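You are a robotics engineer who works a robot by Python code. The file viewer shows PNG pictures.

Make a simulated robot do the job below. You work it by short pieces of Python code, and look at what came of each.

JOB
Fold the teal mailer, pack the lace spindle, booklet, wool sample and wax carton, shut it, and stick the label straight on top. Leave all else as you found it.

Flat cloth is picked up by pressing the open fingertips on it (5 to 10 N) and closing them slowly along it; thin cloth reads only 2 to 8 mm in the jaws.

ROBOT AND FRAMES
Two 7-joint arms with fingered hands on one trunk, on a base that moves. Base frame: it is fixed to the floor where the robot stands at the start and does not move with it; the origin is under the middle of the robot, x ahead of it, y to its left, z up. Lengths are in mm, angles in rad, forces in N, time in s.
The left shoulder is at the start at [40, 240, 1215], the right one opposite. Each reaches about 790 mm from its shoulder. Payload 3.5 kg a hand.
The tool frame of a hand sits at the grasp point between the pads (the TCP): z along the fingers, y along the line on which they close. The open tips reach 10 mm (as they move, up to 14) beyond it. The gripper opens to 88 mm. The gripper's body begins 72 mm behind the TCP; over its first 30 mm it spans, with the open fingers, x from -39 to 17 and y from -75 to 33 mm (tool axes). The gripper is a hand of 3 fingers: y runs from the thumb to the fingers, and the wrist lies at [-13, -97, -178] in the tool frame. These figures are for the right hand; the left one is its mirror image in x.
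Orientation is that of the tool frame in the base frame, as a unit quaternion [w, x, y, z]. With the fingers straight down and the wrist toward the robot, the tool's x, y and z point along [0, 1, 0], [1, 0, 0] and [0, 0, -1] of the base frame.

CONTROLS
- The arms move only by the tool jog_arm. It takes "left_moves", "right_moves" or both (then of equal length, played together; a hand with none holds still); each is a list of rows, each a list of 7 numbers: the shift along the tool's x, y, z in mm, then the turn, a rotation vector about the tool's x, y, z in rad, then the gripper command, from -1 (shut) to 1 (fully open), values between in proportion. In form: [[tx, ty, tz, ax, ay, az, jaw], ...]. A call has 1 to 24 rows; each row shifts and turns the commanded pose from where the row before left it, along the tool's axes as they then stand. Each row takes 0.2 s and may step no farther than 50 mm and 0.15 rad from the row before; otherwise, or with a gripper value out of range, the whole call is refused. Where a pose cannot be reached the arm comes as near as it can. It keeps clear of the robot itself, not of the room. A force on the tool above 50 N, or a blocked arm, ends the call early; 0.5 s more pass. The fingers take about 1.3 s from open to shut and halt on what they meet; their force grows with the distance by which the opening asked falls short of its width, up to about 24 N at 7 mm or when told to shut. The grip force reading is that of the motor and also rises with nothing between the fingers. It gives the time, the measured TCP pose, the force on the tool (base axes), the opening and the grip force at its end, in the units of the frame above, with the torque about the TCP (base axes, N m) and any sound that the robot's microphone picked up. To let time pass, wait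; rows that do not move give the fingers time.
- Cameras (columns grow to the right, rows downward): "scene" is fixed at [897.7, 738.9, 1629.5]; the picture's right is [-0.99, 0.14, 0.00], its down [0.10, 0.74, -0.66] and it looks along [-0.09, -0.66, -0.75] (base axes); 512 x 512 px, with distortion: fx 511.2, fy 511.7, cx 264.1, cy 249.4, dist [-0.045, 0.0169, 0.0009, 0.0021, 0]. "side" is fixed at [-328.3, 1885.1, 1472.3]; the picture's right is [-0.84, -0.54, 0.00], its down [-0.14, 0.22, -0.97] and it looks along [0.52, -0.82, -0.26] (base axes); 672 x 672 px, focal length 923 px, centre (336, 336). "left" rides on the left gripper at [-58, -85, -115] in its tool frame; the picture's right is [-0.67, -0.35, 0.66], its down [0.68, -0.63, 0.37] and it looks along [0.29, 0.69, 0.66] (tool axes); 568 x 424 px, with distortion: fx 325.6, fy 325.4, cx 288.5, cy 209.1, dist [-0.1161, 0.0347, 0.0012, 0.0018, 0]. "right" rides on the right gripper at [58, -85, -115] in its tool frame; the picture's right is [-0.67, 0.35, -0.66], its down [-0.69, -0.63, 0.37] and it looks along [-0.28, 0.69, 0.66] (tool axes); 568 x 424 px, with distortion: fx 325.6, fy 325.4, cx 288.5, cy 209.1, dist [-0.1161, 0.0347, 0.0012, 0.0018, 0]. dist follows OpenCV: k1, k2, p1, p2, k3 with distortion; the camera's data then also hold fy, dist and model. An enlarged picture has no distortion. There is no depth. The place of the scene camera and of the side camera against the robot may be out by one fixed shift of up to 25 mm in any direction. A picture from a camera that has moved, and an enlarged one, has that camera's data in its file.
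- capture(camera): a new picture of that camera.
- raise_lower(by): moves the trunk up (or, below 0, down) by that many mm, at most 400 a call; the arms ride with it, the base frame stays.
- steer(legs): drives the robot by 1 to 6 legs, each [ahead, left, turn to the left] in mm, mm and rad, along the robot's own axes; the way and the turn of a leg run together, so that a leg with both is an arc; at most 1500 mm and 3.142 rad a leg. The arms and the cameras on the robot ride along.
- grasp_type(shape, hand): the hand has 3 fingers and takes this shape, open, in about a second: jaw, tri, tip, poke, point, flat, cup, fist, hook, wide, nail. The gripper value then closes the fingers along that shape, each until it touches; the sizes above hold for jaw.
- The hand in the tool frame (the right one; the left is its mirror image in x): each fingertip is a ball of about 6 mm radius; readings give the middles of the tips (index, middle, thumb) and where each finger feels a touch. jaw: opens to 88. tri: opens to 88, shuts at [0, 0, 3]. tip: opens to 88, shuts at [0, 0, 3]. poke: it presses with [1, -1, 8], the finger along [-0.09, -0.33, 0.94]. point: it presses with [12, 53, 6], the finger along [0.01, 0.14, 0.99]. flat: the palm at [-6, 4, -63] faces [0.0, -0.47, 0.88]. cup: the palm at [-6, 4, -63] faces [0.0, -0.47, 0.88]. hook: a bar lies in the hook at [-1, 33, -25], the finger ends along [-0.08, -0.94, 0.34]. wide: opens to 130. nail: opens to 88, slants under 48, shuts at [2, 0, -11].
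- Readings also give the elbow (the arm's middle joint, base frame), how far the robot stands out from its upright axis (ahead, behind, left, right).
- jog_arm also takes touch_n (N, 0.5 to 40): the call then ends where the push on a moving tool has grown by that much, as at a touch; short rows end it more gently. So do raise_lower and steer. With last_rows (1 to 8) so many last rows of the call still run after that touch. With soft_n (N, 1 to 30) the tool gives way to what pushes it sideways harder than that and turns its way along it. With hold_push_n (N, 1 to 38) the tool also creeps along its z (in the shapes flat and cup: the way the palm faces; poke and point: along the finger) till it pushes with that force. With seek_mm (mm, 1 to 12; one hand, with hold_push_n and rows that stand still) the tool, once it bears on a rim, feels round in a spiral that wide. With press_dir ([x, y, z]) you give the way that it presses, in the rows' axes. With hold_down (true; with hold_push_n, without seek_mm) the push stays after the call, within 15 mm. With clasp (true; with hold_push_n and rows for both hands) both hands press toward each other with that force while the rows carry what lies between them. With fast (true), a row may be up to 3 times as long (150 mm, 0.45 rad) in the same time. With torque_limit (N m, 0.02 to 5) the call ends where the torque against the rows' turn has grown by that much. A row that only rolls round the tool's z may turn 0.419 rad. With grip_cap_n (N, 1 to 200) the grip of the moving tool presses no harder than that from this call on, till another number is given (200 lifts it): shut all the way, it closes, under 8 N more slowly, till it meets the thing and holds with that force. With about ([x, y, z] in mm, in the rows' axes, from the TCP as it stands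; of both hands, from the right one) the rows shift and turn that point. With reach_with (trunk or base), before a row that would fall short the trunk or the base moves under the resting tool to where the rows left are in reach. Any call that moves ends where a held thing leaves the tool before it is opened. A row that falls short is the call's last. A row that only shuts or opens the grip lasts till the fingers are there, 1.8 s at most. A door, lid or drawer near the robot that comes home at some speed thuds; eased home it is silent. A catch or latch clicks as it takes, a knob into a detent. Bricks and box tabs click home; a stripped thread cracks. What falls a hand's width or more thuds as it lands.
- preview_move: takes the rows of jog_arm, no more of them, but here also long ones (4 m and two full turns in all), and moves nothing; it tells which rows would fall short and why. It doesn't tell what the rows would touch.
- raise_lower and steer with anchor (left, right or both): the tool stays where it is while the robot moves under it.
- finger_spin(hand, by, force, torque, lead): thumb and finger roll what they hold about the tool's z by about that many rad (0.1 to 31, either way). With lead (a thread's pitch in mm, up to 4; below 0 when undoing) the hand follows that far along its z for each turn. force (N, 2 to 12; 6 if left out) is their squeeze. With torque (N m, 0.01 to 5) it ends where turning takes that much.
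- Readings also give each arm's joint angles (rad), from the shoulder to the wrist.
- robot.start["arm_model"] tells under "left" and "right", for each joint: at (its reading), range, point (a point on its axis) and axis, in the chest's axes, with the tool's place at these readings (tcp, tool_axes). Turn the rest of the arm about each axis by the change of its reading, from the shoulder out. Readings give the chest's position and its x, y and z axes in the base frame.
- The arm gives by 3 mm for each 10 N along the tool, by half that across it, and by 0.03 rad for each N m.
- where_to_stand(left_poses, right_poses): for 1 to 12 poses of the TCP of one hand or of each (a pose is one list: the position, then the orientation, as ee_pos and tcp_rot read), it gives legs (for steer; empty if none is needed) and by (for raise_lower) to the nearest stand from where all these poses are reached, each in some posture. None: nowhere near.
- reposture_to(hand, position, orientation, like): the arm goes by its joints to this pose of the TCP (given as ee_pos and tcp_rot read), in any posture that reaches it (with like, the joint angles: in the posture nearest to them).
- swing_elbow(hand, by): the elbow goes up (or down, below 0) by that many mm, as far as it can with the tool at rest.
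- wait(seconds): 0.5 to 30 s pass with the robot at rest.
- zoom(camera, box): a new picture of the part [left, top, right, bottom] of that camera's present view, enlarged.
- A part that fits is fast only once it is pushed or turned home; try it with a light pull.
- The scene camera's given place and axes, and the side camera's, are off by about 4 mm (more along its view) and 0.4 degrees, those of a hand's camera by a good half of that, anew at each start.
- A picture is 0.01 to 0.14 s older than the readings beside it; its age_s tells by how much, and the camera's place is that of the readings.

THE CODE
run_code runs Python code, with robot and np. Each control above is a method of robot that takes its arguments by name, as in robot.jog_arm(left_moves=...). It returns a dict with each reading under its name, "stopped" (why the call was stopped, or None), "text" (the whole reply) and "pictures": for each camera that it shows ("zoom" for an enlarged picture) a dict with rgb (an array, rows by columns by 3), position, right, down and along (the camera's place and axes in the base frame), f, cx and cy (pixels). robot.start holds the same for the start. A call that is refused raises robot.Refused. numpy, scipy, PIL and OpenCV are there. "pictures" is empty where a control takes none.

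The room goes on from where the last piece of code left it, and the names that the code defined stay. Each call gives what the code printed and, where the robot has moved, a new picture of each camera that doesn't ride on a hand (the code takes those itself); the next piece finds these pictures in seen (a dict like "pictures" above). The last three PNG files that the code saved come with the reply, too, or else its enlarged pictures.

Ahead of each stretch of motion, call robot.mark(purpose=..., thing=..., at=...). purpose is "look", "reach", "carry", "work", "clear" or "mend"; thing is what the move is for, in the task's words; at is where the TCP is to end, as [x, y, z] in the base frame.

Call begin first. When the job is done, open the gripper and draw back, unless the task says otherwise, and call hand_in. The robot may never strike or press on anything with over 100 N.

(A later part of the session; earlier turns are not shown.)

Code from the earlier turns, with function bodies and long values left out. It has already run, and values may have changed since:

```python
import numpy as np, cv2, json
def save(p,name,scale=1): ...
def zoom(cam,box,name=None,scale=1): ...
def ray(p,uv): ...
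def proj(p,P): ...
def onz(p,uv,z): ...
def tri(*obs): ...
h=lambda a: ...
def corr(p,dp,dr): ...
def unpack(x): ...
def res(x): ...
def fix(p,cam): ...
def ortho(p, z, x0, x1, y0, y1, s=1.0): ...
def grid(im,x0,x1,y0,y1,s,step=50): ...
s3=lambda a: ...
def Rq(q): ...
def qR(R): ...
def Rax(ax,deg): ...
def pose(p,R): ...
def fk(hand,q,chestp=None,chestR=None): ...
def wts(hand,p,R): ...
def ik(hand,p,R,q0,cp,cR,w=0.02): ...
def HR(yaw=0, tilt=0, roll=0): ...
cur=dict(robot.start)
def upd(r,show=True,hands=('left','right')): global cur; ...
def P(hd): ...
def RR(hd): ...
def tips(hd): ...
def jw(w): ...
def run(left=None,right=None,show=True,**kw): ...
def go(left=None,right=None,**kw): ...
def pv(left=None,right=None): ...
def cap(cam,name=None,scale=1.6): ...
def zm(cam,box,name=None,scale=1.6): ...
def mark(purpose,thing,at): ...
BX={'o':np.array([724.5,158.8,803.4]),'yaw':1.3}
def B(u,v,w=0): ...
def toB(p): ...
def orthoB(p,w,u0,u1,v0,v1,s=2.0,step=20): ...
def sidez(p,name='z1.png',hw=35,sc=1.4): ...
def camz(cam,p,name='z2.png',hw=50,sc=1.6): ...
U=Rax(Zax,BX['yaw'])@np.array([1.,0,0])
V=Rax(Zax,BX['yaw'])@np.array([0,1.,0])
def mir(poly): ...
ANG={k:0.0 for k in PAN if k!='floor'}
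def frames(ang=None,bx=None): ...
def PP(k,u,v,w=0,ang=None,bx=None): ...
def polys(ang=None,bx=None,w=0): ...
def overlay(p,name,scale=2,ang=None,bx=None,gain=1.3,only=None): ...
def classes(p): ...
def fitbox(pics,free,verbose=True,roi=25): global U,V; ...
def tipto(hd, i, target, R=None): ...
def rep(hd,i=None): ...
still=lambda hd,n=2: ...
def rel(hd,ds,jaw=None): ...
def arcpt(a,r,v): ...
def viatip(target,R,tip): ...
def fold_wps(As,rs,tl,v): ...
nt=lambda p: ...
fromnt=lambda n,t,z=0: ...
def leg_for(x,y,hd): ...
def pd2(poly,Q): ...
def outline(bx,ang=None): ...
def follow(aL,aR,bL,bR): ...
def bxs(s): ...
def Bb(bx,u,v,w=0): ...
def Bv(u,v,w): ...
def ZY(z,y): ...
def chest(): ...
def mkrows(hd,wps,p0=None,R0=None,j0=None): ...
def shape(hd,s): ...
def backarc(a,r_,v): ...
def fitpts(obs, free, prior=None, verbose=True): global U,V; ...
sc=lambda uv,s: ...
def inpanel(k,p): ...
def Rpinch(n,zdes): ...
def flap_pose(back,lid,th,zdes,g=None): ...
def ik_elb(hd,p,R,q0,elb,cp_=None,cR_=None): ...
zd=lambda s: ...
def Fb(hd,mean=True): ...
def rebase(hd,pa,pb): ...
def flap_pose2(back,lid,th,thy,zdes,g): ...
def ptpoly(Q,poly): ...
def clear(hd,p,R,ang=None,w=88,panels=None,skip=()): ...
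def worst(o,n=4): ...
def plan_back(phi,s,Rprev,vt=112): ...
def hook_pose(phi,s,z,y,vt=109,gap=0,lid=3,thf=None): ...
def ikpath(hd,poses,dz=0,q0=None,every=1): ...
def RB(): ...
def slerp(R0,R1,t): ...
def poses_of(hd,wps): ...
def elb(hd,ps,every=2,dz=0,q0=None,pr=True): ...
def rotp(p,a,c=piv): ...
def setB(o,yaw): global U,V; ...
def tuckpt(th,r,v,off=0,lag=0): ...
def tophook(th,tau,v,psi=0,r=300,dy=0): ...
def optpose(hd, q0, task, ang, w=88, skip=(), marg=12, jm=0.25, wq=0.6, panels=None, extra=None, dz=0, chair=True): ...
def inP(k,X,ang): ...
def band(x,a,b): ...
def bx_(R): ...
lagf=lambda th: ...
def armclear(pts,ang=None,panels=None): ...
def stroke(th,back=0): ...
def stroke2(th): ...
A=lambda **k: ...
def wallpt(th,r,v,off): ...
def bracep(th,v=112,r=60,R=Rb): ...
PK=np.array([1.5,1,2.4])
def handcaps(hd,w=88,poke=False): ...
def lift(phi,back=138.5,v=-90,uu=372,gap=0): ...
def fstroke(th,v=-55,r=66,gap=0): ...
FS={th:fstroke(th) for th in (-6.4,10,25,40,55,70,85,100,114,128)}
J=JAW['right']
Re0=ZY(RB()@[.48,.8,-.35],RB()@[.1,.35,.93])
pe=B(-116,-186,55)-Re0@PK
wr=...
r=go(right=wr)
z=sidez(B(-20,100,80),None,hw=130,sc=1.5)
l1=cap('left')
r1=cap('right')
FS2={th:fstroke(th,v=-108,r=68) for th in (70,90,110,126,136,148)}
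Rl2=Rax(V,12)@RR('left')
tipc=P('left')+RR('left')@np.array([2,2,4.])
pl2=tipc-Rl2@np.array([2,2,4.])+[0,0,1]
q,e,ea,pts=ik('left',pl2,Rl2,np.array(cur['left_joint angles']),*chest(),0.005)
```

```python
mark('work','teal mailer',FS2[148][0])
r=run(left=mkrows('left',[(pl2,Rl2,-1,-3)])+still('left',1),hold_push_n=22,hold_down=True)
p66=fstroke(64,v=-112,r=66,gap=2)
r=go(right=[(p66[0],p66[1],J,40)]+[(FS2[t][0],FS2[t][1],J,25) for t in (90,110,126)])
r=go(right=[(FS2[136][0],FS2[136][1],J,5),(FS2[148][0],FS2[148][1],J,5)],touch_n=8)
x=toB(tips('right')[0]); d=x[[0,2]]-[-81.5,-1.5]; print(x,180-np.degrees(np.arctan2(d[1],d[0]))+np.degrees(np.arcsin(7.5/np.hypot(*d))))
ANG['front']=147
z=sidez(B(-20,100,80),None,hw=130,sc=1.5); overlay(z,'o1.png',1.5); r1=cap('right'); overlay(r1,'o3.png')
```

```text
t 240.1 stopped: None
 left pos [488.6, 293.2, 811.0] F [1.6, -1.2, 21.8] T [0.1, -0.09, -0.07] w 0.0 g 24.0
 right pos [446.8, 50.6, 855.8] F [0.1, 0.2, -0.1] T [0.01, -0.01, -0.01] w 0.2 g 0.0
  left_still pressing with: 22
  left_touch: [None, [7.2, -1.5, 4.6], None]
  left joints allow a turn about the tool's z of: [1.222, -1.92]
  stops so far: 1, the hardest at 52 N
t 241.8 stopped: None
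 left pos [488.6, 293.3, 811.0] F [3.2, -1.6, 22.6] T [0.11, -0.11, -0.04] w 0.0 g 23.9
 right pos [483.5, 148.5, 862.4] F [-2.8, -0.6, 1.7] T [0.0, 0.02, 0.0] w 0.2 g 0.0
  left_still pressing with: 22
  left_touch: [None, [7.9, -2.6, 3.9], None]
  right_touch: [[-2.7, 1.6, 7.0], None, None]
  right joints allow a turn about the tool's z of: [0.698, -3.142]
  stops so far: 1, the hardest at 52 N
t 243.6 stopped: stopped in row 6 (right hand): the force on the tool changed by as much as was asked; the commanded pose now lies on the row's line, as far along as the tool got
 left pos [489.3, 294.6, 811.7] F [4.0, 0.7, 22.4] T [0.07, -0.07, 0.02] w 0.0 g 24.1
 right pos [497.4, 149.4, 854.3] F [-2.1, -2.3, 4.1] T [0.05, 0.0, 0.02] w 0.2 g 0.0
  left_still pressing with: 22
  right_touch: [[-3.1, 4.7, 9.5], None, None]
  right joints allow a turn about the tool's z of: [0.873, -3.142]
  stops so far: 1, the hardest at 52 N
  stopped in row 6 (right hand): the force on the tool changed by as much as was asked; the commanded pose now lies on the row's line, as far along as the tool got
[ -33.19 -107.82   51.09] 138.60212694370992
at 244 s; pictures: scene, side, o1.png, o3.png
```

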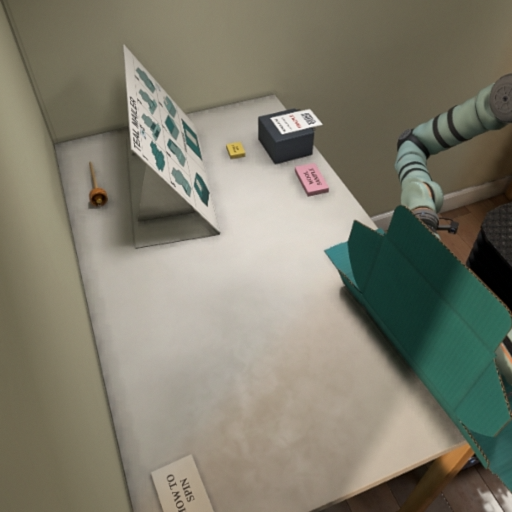

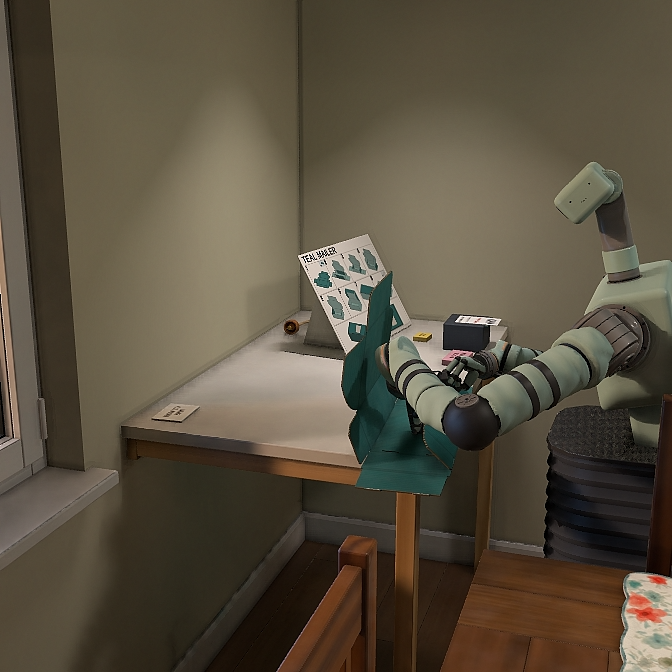

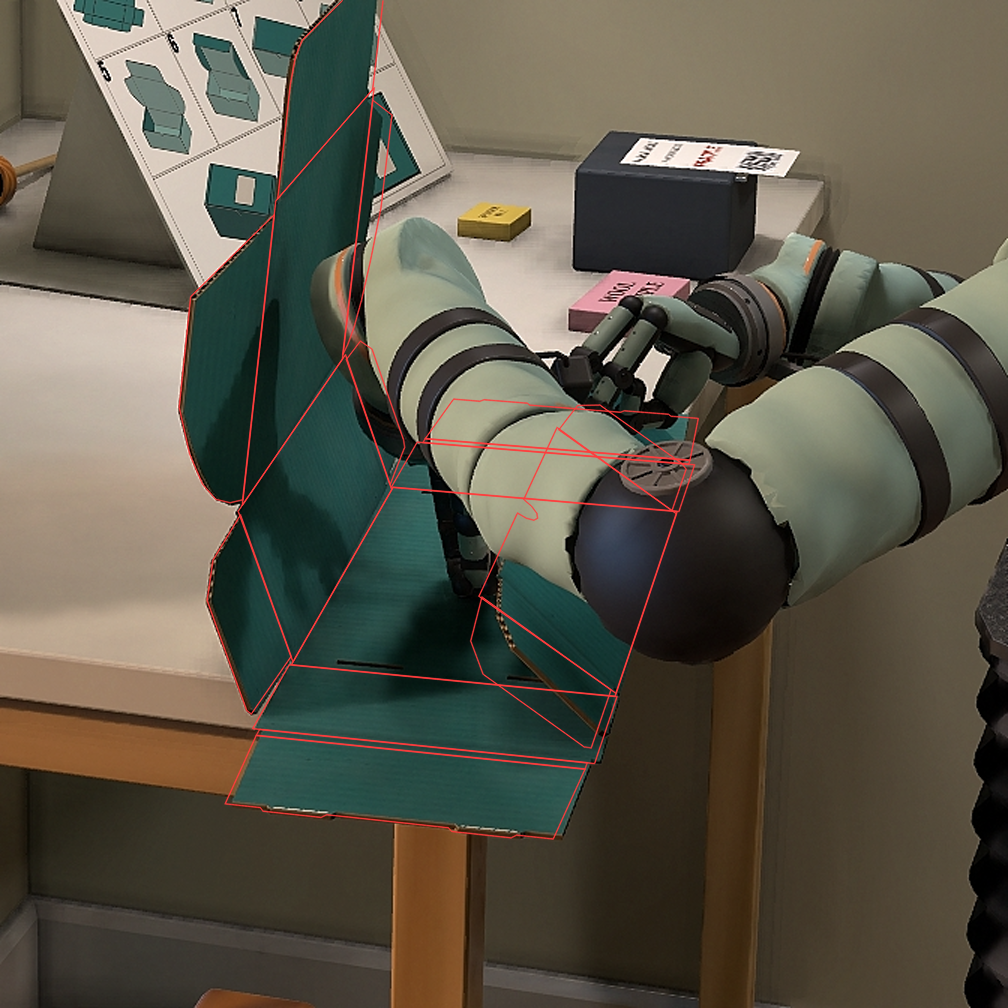

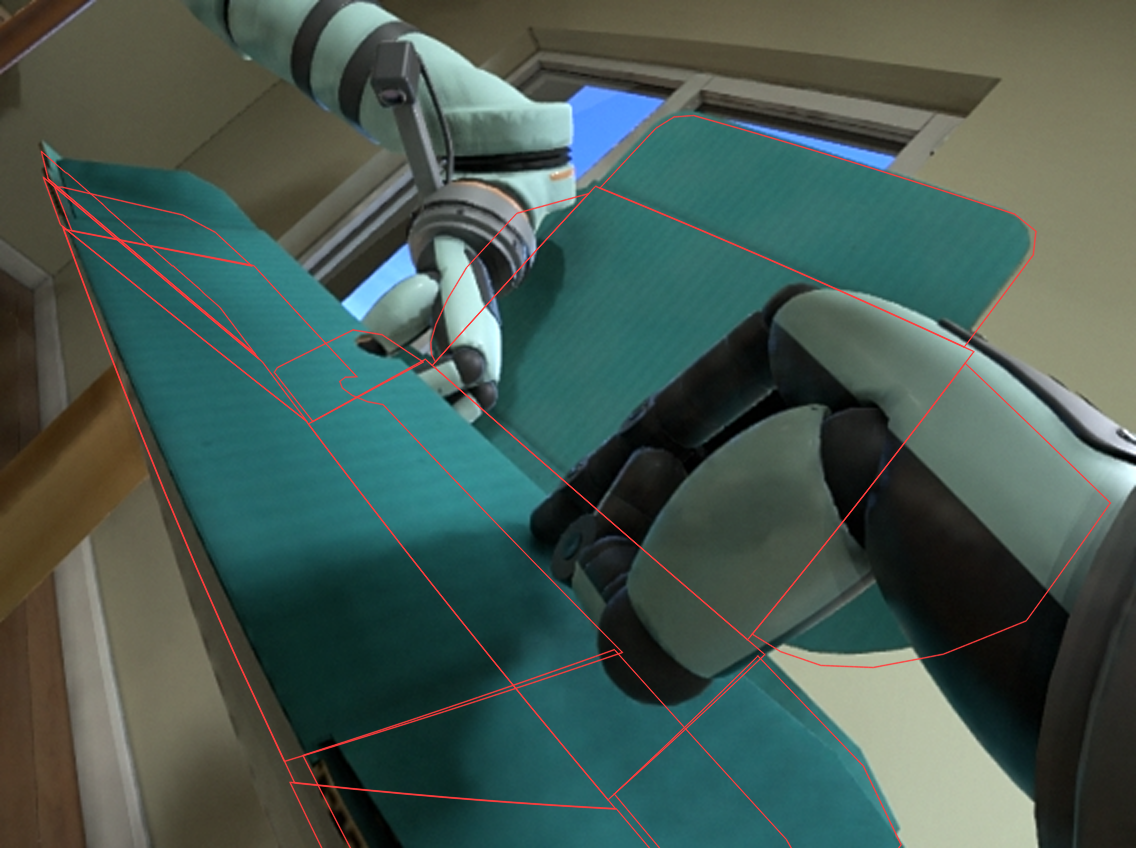

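```python
r=upd(robot.wait(seconds=6))
pe=B(-112,-186,55)-Re0@PK
wr=[(FS2[t][0],FS2[t][1],J,20) for t in (126,110,90)]+[(FS2[70][0]-V*10,FS2[70][1],J,-2),(pe,Re0,J,35)]
mark('reach','teal mailer',pe)
r=go(right=wr)
ANG['front']=73
z=sidez(B(-20,100,80),'z1.png',hw=130,sc=1.5); r1=cap('right','right_now.png',2); z2=zm('scene',[252,150,512,512],'z2.png',1.8)
```

```text
t 249.6 stopped: None
 left pos [489.3, 294.6, 811.7] F [4.0, -0.3, 23.4] T [0.08, -0.05, -0.05] w 0.0 g 23.8
 right pos [495.4, 148.6, 852.9] F [-3.9, -1.3, 1.8] T [-0.04, 0.02, 0.01] w 0.2 g 0.1
  left_mean force: [3.89, 0.09, 21.98]
  left_still pressing with: 22
  right_mean force: [-2.02, -0.5, 4.35]
  right_touch: [[-0.9, -10.4, 3.1], None, None]
  stops so far: 1, the hardest at 52 N
t 251.7 stopped: None
 left pos [489.3, 294.6, 811.7] F [2.9, 0.6, 22.8] T [0.09, -0.06, -0.01] w 0.0 g 23.7
 right pos [449.1, 52.6, 856.7] F [0.0, 0.1, -0.4] T [-0.02, -0.01, 0.0] w 0.2 g 0.0
  left_still pressing with: 22
  right joints allow a turn about the tool's z of: [1.047, -2.443]
  stops so far: 1, the hardest at 52 N
at 252 s; pictures: scene, side, z1.png, right_now.png, z2.png
```

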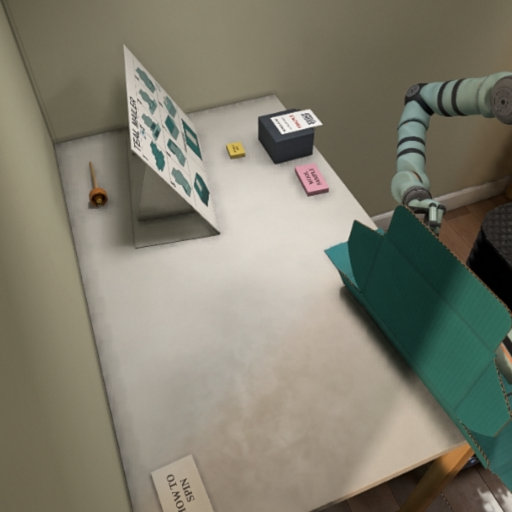

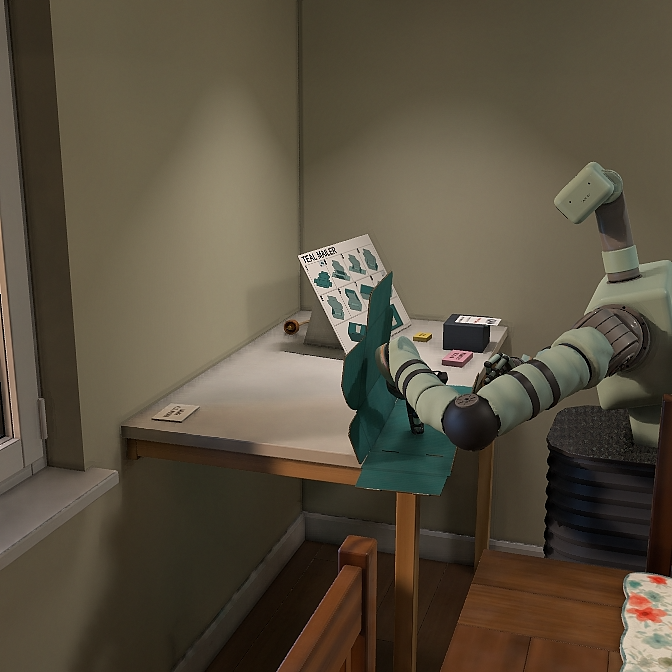

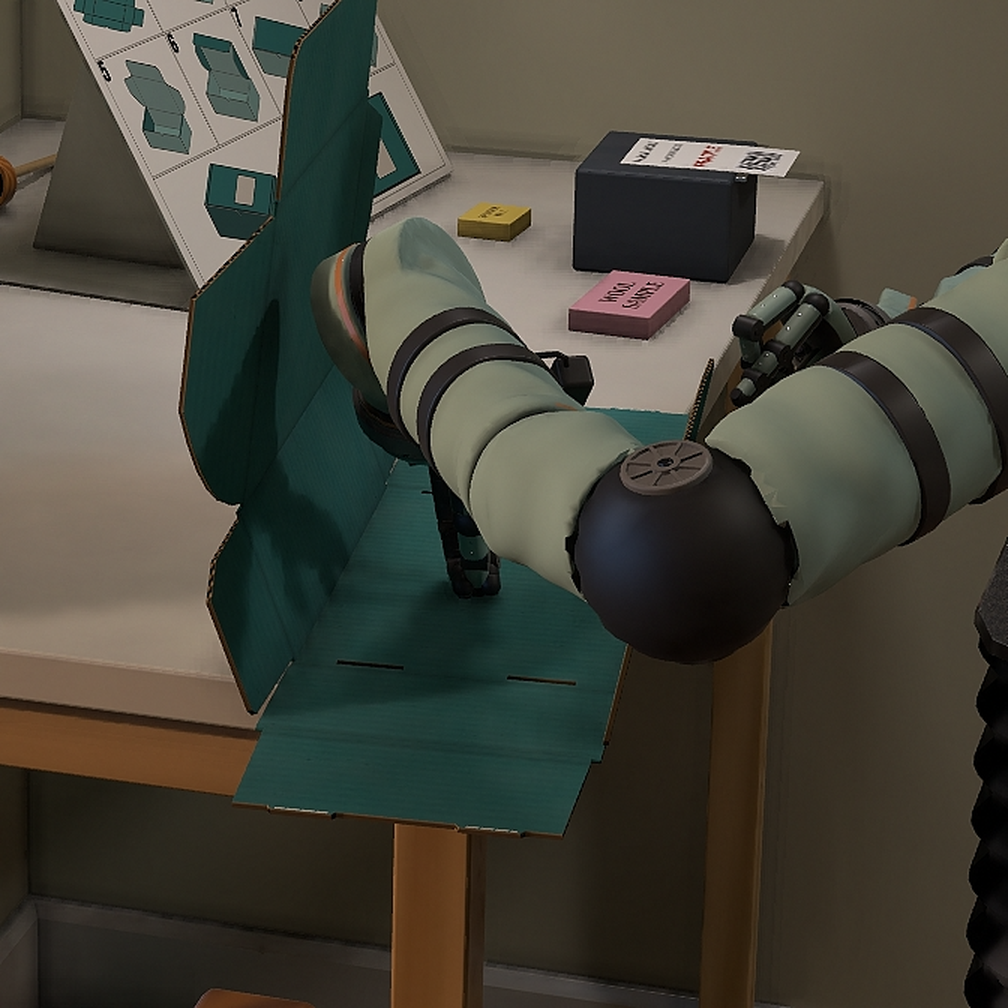

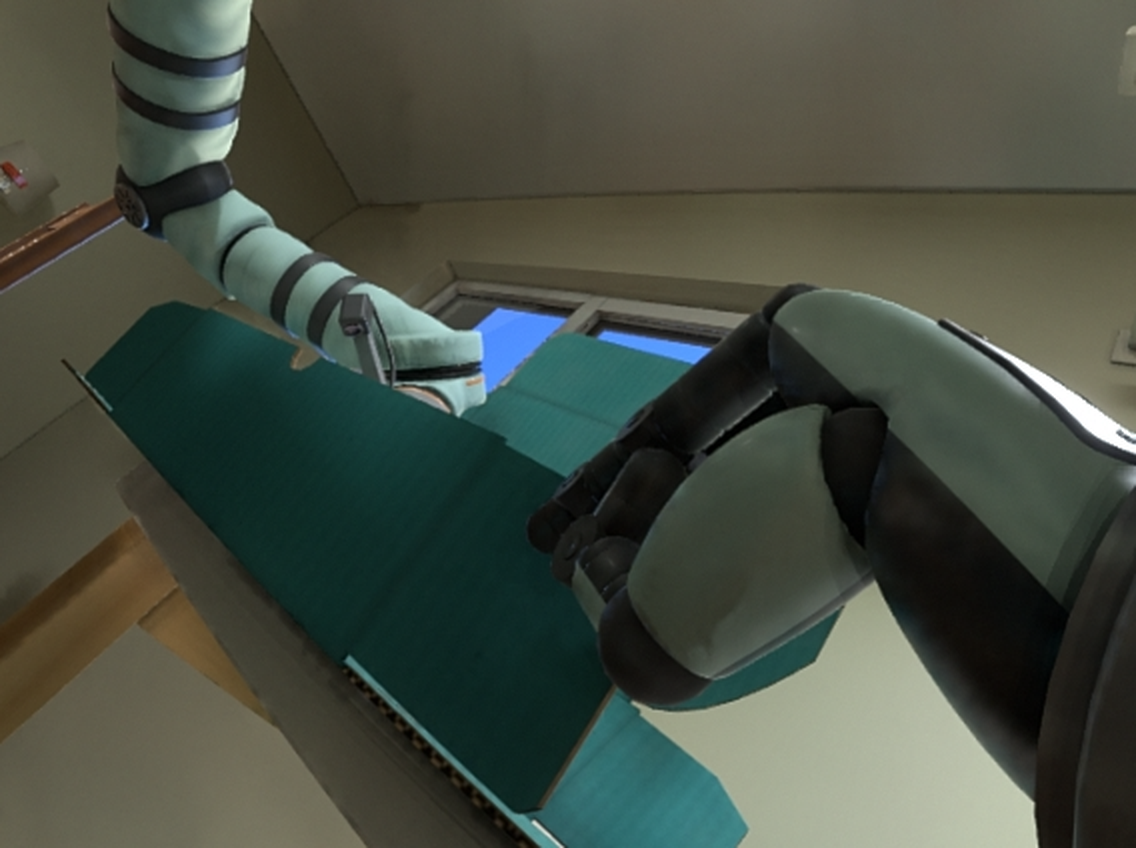

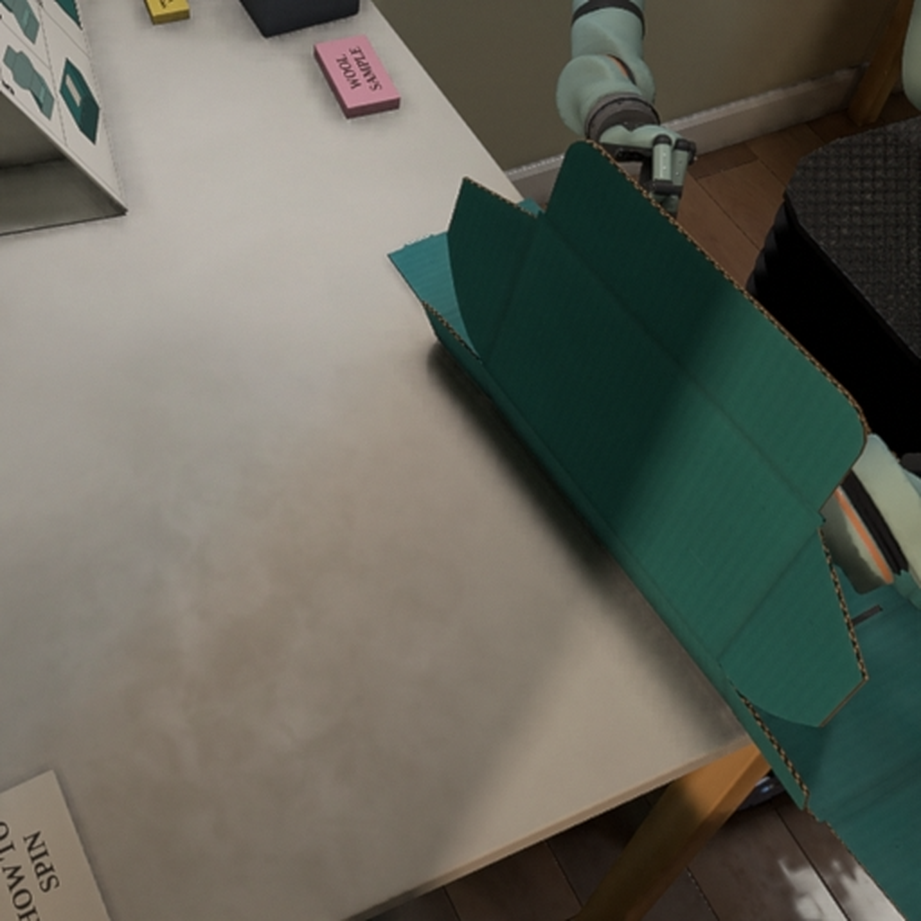

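```python
ANG['front']=80
obs=[(z,sc((233,799),1.5),'iL',(75.5,309.5,0)),(z,sc((563,833),1.5),'iL',(-75.5,309.5,0)),(z,sc((338,661),1.5),'floor',(60,131.5,0)),(z,sc((575,684),1.5),'floor',(-60,131.5,0)),
(z2,sc((388,257),1.8),'iR',(75.5,-309.5,0)),
(z,sc((238,504),1.5),'back',(165,132,-1.5)),(z2,sc((466,178),1.8),'flR',(292,-201,-1.5)),(z2,sc((822,517),1.8),'lid',(325,124,-1.5)),
(z,sc((711,359),1.5),'efR',(-158.5,-188,-1.5)),(r1,sc((505,439),2),'front',(-164,-135,-3)),(r1,sc((172,301),2),'efL',(-158.5,188,-3)),(r1,sc((538,810),2),'efR',(-86,-211,-3))]
fitpts(obs,['x','y','yaw','back','lid','front','efR','efL'])
print(nt(BX['o'])); overlay(r1,'o3.png')
def earstroke(hd,k,th,Rf,l=54,r=55,gap=0,ang=None,w=0,tip=None):
    a=dict(ang or ANG); a[k]=th; sv=1 if k[-1]=='L' else -1; su=-1 if k[1]=='f' else 1
    R=Rf(th); nrm=-frames(a)[k][0][:,2]; tip=PK if tip is None else tip
    p=PP(k,su*(81.5+r),sv*(134.5+l),-40,ang=a)-R@tip
    for it in range(80):
        m=min(clear(hd,p,R,a,w,panels=[k]).values())
        if m<0.2: break
        p=p-nrm*m*0.8
    return p+nrm*gap,R,a
def keyR(K):
    K=np.array(K,float)
    def f(th):
        k=[np.interp(th,K[:,0],K[:,i]) for i in range(1,7)]; return ZY(RB()@k[:3],RB()@k[3:])
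    return f
Rf=keyR([(0,.5,.79,-.35,.1,.35,.93),(60,.3,.85,-.43,.1,.42,.9),(130,0,.82,-.57,0,.57,.82)])
EF={th:earstroke('right','efR',th,Rf) for th in (0,22,44,66,88,110,132)}
q=np.array(cur['right_joint angles'])
def show(hd,D,q,w=0,n=3):
    for th,(p,R,a) in D.items():
        q,e,ea,pts=ik(hd,p,R,q,*chest(),0.005)
        print(th,toB(p).round(),round(e,1),q.round(2),'elb',nt(pts[3]).round(),round(pts[3][2]),'wr',toB(pts[5]).round(),worst(clear(hd,p,R,a,w),n),worst(armclear(pts,a),1))
    return q
q=show('right',EF,q)
A2=A(efR=75)
Rb_=keyR([(0,-.3,.92,-.25,-.05,.25,.97),(60,-.2,.88,-.42,0,.43,.9),(130,.1,.82,-.57,0,.57,.82)])
EB={th:earstroke('right','ebR',th,Rb_,r=48,ang=A2) for th in (-4,22,44,66,88,110,132)}
q=show('right',EB,q)
```

```text
fit [495.21 267.79 803.4 ] 19.5 {'front': np.float64(77.7), 'back': np.float64(69.3), 'lid': np.float64(26.5), 'efL': np.float64(0.3), 'ebL': np.float64(-3.2), 'flL': np.float64(-17.6), 'efR': np.float64(1.9), 'ebR': np.float64(-4.1)} res [2.1 1.6 0.9 0.4 2.1 3.6 0.8 1.1 0.6 3.2 3.1 5.7]
[546.96 133.36]
0 [-101. -192.   51.] 0.0 [ 0.38  1.12 -0.77  2.2   0.3   0.58  0.12] elb [ 218. -472.] 900 wr [-188. -372.   24.] [('i3/efR', 0.1), ('m2/efR', 0.4), ('m3/efR', 1.4)] [('wrist/iR', 48.6)]
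22 [ -80. -190.   55.] 0.0 [ 0.54  1.16 -0.85  2.14  0.27  0.61  0.25] elb [ 252. -472.] 917 wr [-155. -378.   35.] [('i3/efR', 0.0), ('m2/efR', 7.5), ('i2/efR', 8.4)] [('wrist/iR', 29.1)]
44 [ -61. -182.   59.] 0.0 [ 0.7   1.15 -0.95  2.07  0.23  0.63  0.38] elb [ 285. -466.] 929 wr [-123. -375.   45.] [('i3/efR', 0.0), ('i2/efR', 10.1), ('m2/efR', 14.0)] [('wrist/iR', 17.1)]
66 [ -47. -166.   62.] 0.0 [ 0.86  1.13 -1.05  2.    0.18  0.65  0.5 ] elb [ 317. -455.] 941 wr [ -93. -364.   55.] [('i3/efR', 0.0), ('i2/efR', 10.9), ('m2/efR', 19.3)] [('wrist/iR', 16.7)]
88 [ -40. -147.   64.] 0.0 [ 1.02  1.1  -1.17  1.94  0.11  0.67  0.62] elb [ 349. -441.] 957 wr [ -66. -348.   68.] [('i3/efR', 0.0), ('i2/efR', 10.7), ('m2/efR', 22.7)] [('wrist/iR', 24.1)]
110 [ -40. -126.   64.] 0.0 [ 1.16  1.05 -1.27  1.89  0.04  0.7   0.72] elb [ 376. -424.] 970 wr [ -45. -328.   78.] [('i3/efR', 0.0), ('i2/efR', 9.7), ('i1/efR', 22.3)] [('wrist/iR', 31.0)]
132 [ -48. -107.   62.] 0.0 [ 1.26  1.01 -1.35  1.86 -0.01  0.73  0.8 ] elb [ 396. -408.] 980 wr [ -35. -308.   84.] [('i3/efR', 0.0), ('i2/efR', 8.3), ('i1/efR', 19.5)] [('wrist/iR', 36.3)]
-4 [ 115. -190.   38.] 27.7 [ 1.4   0.34 -1.52  0.2  -0.48  2.41  0.33] elb [ 456. -222.] 932 wr [ 138. -379.    9.] [('i2/ebR', 0.1), ('i3/ebR', 2.8), ('i1/ebR', 4.7)] [('wrist/iR', 14.2)]
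22 [  88. -190.   48.] 5.7 [ 1.42  0.35 -1.55  0.2  -0.54  2.48  0.3 ] elb [ 457. -222.] 936 wr [ 141. -380.   15.] [('i3/ebR', 0.0), ('cam/iR', 2.8), ('i2/ebR', 3.3)] [('wrist/iR', 17.3)]
44 [  70. -181.   55.] 0.0 [ 1.42  0.61 -1.54  0.74 -0.29  1.96  0.53] elb [ 454. -297.] 963 wr [ 125. -375.   31.] [('i3/ebR', 0.0), ('cam/iR', 6.7), ('i2/ebR', 7.0)] [('wrist/iR', 12.7)]
66 [  57. -166.   60.] 0.0 [ 1.44  0.74 -1.55  1.04 -0.15  1.64  0.62] elb [ 447. -332.] 982 wr [ 101. -364.   50.] [('i3/ebR', 0.0), ('i2/ebR', 9.6), ('cam/iR', 16.6)] [('wrist/iR', 14.0)]
88 [  50. -146.   63.] 0.0 [ 1.44  0.82 -1.53  1.26 -0.04  1.35  0.65] elb [ 440. -352.] 994 wr [  77. -348.   64.] [('i3/ebR', 0.0), ('i2/ebR', 11.2), ('m1/ebR', 19.8)] [('wrist/iR', 20.8)]
110 [  50. -126.   63.] 0.0 [ 1.44  0.85 -1.51  1.39  0.05  1.11  0.66] elb [ 437. -359.] 998 wr [  60. -328.   76.] [('i3/ebR', 0.0), ('i2/ebR', 12.2), ('m2/ebR', 17.8)] [('wrist/iR', 28.6)]
132 [  57. -107.   60.] 0.0 [ 1.44  0.84 -1.49  1.45  0.11  0.92  0.66] elb [ 438. -357.] 998 wr [  52. -308.   82.] [('i3/ebR', 0.0), ('i2/ebR', 12.5), ('m2/ebR', 13.7)] [('wrist/iR', 34.1)]
at 252 s; pictures: o3.png
```

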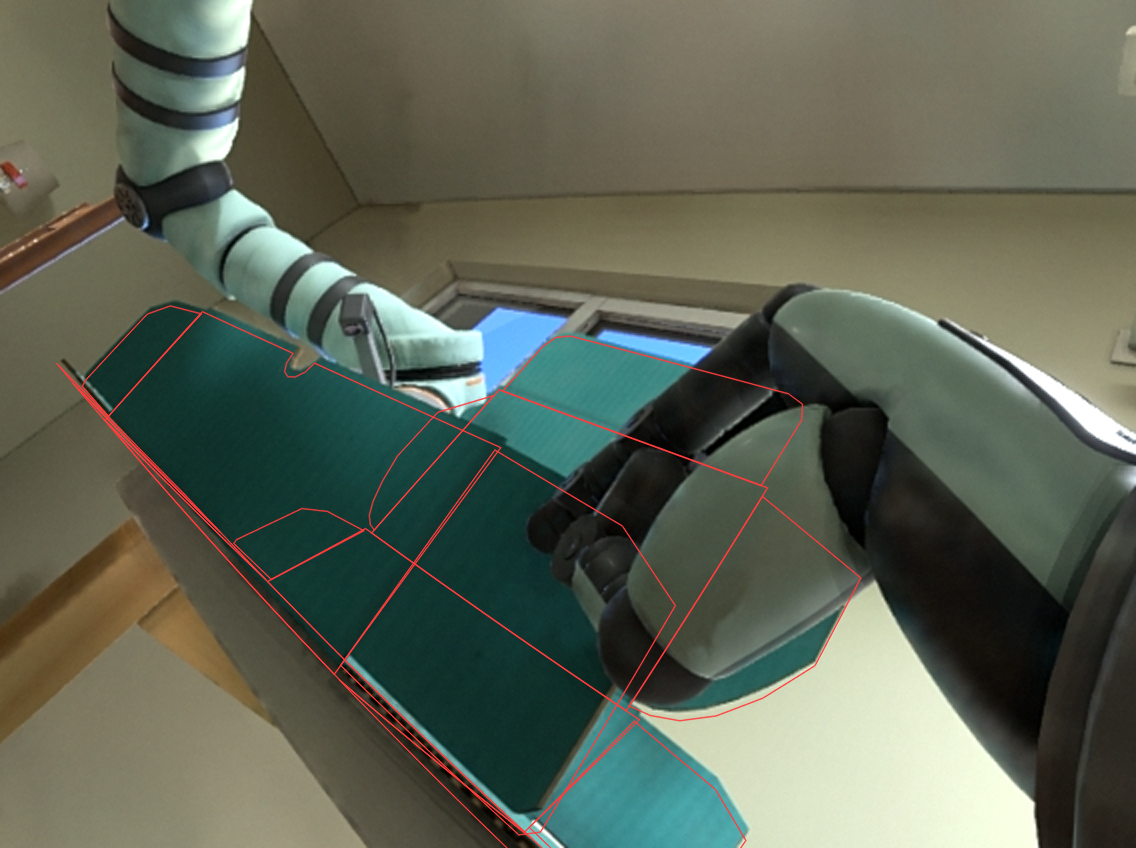

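```python
Rb_=keyR([(0,.1,.86,-.5,.85,.15,.45),(50,.0,.85,-.52,.55,.42,.7),(130,.05,.8,-.6,.15,.58,.8)])
A2=A(efR=75,back=72)
EB={th:earstroke('right','ebR',th,Rb_,l=60 if th<30 else 55,r=48,ang=A2) for th in (-4,22,44,66,88,110,132)}
q=np.array(cur['right_joint angles']); q=show('right',EF,q,n=1); q=show('right',EB,q)
pb,Rb0,_=earstroke('right','ebR',-4,Rb_,l=60,r=48,ang=A(efR=75),gap=9)
back1=[(EF[110][0],EF[132][1],J,-1),(EF[88][0],EF[132][1],J,-1),(EF[66][0]+U*15-V*6,EF[132][1],J,-1)]
mid=[(B(50,-226,60),slerp(EF[132][1],Rb0,0.6),J,40),(pb-V*42,Rb0,J,40),(pb,Rb0,J,25)]
wr=[(p,R,J,25) for p,R,a in list(EF.values())[1:]]+back1+mid
ps=poses_of('right',wr); o=elb('right',ps,pr=False)
for (p,R,j),(q,e,ea,pts) in list(zip(ps,o))[8:]: print(toB(p).round(),round(e,1),toB(pts[5]).round(),worst(clear('right',p,R,A(efR=70)),3),worst(armclear(pts),1))
pv(right=wr);
```

```text
0 [-101. -192.   51.] 0.0 [ 0.38  1.12 -0.77  2.2   0.3   0.58  0.12] elb [ 218. -472.] 900 wr [-188. -372.   24.] [('i3/efR', 0.1)] [('wrist/iR', 48.6)]
22 [ -80. -190.   55.] 0.0 [ 0.54  1.16 -0.85  2.14  0.27  0.61  0.25] elb [ 252. -472.] 917 wr [-155. -378.   35.] [('i3/efR', 0.0)] [('wrist/iR', 29.1)]
44 [ -61. -182.   59.] 0.0 [ 0.7   1.15 -0.95  2.07  0.23  0.63  0.38] elb [ 285. -466.] 929 wr [-123. -375.   45.] [('i3/efR', 0.0)] [('wrist/iR', 17.1)]
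66 [ -47. -166.   62.] 0.0 [ 0.86  1.13 -1.05  2.    0.18  0.65  0.5 ] elb [ 317. -455.] 941 wr [ -93. -364.   55.] [('i3/efR', 0.0)] [('wrist/iR', 16.7)]
88 [ -40. -147.   64.] 0.0 [ 1.02  1.1  -1.17  1.94  0.11  0.67  0.62] elb [ 349. -441.] 957 wr [ -66. -348.   68.] [('i3/efR', 0.0)] [('wrist/iR', 24.1)]
110 [ -40. -126.   64.] 0.0 [ 1.16  1.05 -1.27  1.89  0.04  0.7   0.72] elb [ 376. -424.] 970 wr [ -45. -328.   78.] [('i3/efR', 0.0)] [('wrist/iR', 31.0)]
132 [ -48. -107.   62.] 0.0 [ 1.26  1.01 -1.35  1.86 -0.01  0.73  0.8 ] elb [ 396. -408.] 980 wr [ -35. -308.   84.] [('i3/efR', 0.0)] [('wrist/iR', 36.3)]
-4 [ 110. -197.   39.] 0.0 [ 1.25  1.03 -1.31  1.6   0.6   0.32  1.36] elb [ 391. -413.] 982 wr [  14. -372.   74.] [('i2/ebR', 0.1), ('i3/ebR', 1.3), ('t3/ebR', 5.0)] [('wrist/iR', 21.3)]
22 [  82. -196.   49.] 0.0 [ 1.26  1.07 -1.35  1.63  0.44  0.51  1.27] elb [ 386. -421.] 991 wr [   7. -383.   75.] [('i3/ebR', 0.0), ('i2/ebR', 2.2), ('t3/ebR', 9.8)] [('wrist/iR', 27.1)]
44 [  66. -182.   54.] 0.0 [ 1.29  1.04 -1.38  1.59  0.28  0.68  1.18] elb [ 394. -414.] 992 wr [  15. -378.   74.] [('i3/ebR', 0.0), ('i2/ebR', 5.8), ('t3/ebR', 15.3)] [('wrist/iR', 26.7)]
66 [  52. -167.   59.] 0.0 [ 1.29  1.03 -1.37  1.61  0.21  0.72  1.1 ] elb [ 397. -410.] 990 wr [  15. -365.   77.] [('i3/ebR', 0.0), ('i2/ebR', 8.3), ('i1/ebR', 19.4)] [('wrist/iR', 30.4)]
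88 [  45. -147.   61.] 0.0 [ 1.3   0.99 -1.36  1.62  0.15  0.72  1.03] elb [ 404. -401.] 988 wr [  17. -347.   82.] [('i3/ebR', 0.0), ('i2/ebR', 9.9), ('m1/ebR', 21.7)] [('wrist/iR', 34.6)]
110 [  46. -126.   61.] 0.0 [ 1.34  0.93 -1.37  1.58  0.09  0.74  0.97] elb [ 416. -386.] 987 wr [  27. -326.   85.] [('i3/ebR', 0.0), ('i2/ebR', 10.8), ('m1/ebR', 16.3)] [('wrist/iR', 37.5)]
132 [  54. -106.   59.] 0.0 [ 1.38  0.86 -1.38  1.51  0.02  0.78  0.93] elb [ 430. -366.] 986 wr [  43. -307.   87.] [('i3/ebR', 0.0), ('i2/ebR', 10.7), ('m2/ebR', 11.2)] [('wrist/iR', 39.2)]
[ -40. -147.   64.] 0.0 [ -27. -348.   86.] [('i2/efR', -7.9), ('i3/efR', -6.9), ('m2/efR', -2.6)] [('wrist/iR', 39.3)]
[ -32. -172.   62.] 0.0 [ -20. -374.   84.] [('i3/efR', 5.1), ('i2/efR', 13.7), ('m2/efR', 21.2)] [('wrist/iR', 38.8)]
[ -16. -183.   62.] 0.0 [ -17. -385.   80.] [('i3/efR', 12.2), ('i2/efR', 22.4), ('m2/efR', 36.6)] [('wrist/iR', 37.4)]
[   1. -194.   61.] 0.0 [ -15. -396.   77.] [('i3/efR', 28.3), ('i2/efR', 38.4), ('cam/iR', 47.2)] [('wrist/iR', 38.2)]
[  17. -205.   61.] 0.0 [ -12. -405.   76.] [('i3/efR', 46.7), ('t1/iR', 49.5), ('t2/iR', 53.5)] [('wrist/iR', 41.0)]
[  34. -215.   60.] 0.0 [ -10. -413.   76.] [('t1/iR', 49.7), ('t2/iR', 53.7), ('i3/sR', 54.5)] [('wrist/iR', 45.3)]
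[  50. -226.   60.] 0.0 [  -7. -420.   78.] [('t1/iR', 50.3), ('i3/ebR', 50.9), ('m1/ebR', 52.1)] [('wrist/iR', 49.6)]
[  74. -230.   51.] 0.0 [   3. -419.   74.] [('i3/ebR', 27.7), ('i2/ebR', 35.7), ('m1/ebR', 40.7)] [('wrist/iR', 43.8)]
[  98. -234.   43.] 0.0 [  13. -416.   71.] [('i3/ebR', 12.6), ('i2/ebR', 24.5), ('t1/iR', 37.0)] [('wrist/iR', 39.7)]
[ 122. -238.   34.] 0.0 [  25. -413.   69.] [('i3/ebR', 22.7), ('i2/ebR', 31.9), ('t1/iR', 33.1)] [('wrist/iR', 36.1)]
[ 122. -217.   34.] 0.0 [  25. -392.   69.] [('i3/ebR', 12.1), ('i2/ebR', 14.9), ('t2/ebR', 23.9)] [('wrist/iR', 23.9)]
[ 122. -196.   34.] 0.0 [  25. -371.   69.] [('t2/ebR', 2.9), ('t3/ebR', 4.5), ('i2/ebR', 8.9)] [('wrist/iR', 16.3)]
20 rows: every row is in reach
right fingertips at the last pose, as now bent (base frame): [[673.0, 128.0, 836.0], [684.0, 88.0, 850.0], [677.0, 97.0, 856.0]]
at 252 s; pictures: scene, side
```

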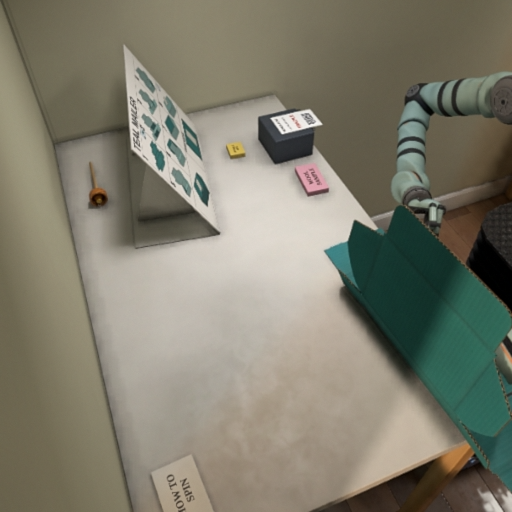

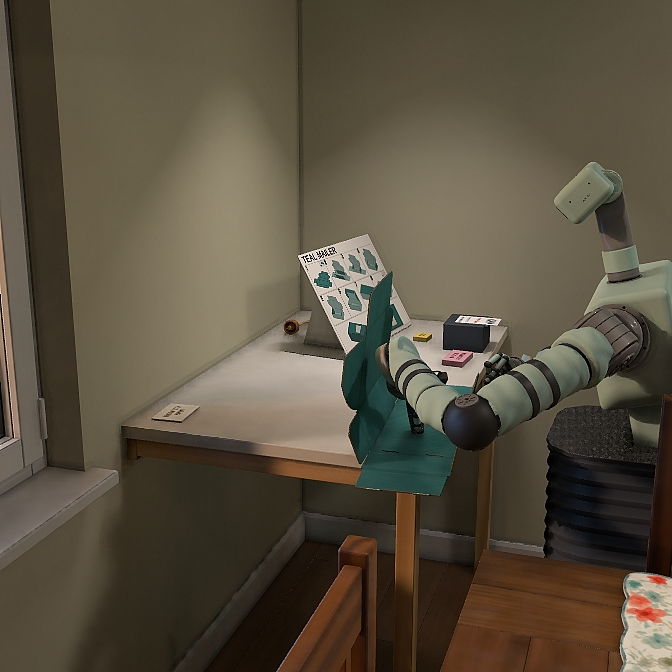

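```python
Rf=keyR([(0,.5,.79,-.35,.1,.35,.93),(60,.3,.82,-.49,.1,.48,.87),(130,0,.78,-.62,0,.62,.78)])
EF={th:earstroke('right','efR',th,Rf) for th in (0,22,44,66,88,108,127)}
Rb_=keyR([(0,.1,.83,-.55,.85,.2,.45),(50,.0,.82,-.57,.55,.47,.68),(130,.05,.78,-.62,.15,.6,.78)])
EB={th:earstroke('right','ebR',th,Rb_,l=62 if th<30 else 55,r=48,ang=A(efR=75,back=73)) for th in (-4,22,44,66,88,108,127)}
pb,Rb0,_=earstroke('right','ebR',-4,Rb_,l=63,r=48,ang=A(efR=75),gap=8)
back1=[(EF[108][0],EF[127][1],J,-1),(EF[88][0],EF[127][1],J,-1),(EF[66][0]+U*15-V*6,EF[127][1],J,-1)]
mid=[(B(50,-220,62),slerp(EF[127][1],Rb0,0.6),J,40),(pb-V*36+[0,0,6],Rb0,J,40),(pb,Rb0,J,25)]
wr=[(p,R,J,25) for p,R,a in list(EF.values())[1:]]+back1+mid
print(worst(clear('right',pb,Rb0,A(efR=70)),3))
mark('work','teal mailer',EF[127][0])
r=go(right=wr[:6]); 
mark('work','teal mailer',EB[127][0])
r=go(right=wr[6:]+[(p,R,J,25) for p,R,a in list(EB.values())[1:]])
ANG.update(efR=70,ebR=127,back=73)
z=sidez(B(0,-50,80),None,hw=110,sc=1.5); overlay(z,'o1.png',1.5); r1=cap('right'); overlay(r1,'o3.png'); l1=cap('left'); overlay(l1,'o2.png')
```

```text
[('t2/ebR', 5.5), ('t3/ebR', 6.2), ('i2/ebR', 7.9)]
t 253.5 stopped: None
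 left pos [489.2, 294.6, 811.7] F [2.9, 1.7, 22.5] T [0.06, -0.06, 0.01] w 0.0 g 24.6
 right pos [490.8, 149.0, 864.8] F [0.4, -1.4, -0.1] T [0.0, -0.03, 0.03] w 0.2 g 0.0
  left_still pressing with: 22
  right_touch: [[4.0, 4.0, 9.5], None, None]
  right joints allow a turn about the tool's z of: [2.269, -4.189]
  stops so far: 1, the hardest at 52 N
t 258.2 stopped: None
 left pos [489.1, 294.6, 811.7] F [3.0, 0.7, 21.6] T [0.09, -0.06, -0.01] w 0.0 g 24.6
 right pos [578.1, 180.2, 862.5] F [0.6, -0.4, 0.7] T [-0.01, 0.0, -0.01] w 0.2 g 0.0
  left_still pressing with: 22
  right_touch: [[-3.2, 0.8, 8.0], None, None]
  right joints allow a turn about the tool's z of: [3.491, -6.283]
  stops so far: 1, the hardest at 52 N
at 258 s; pictures: scene, side, o1.png, o3.png, o2.png
```

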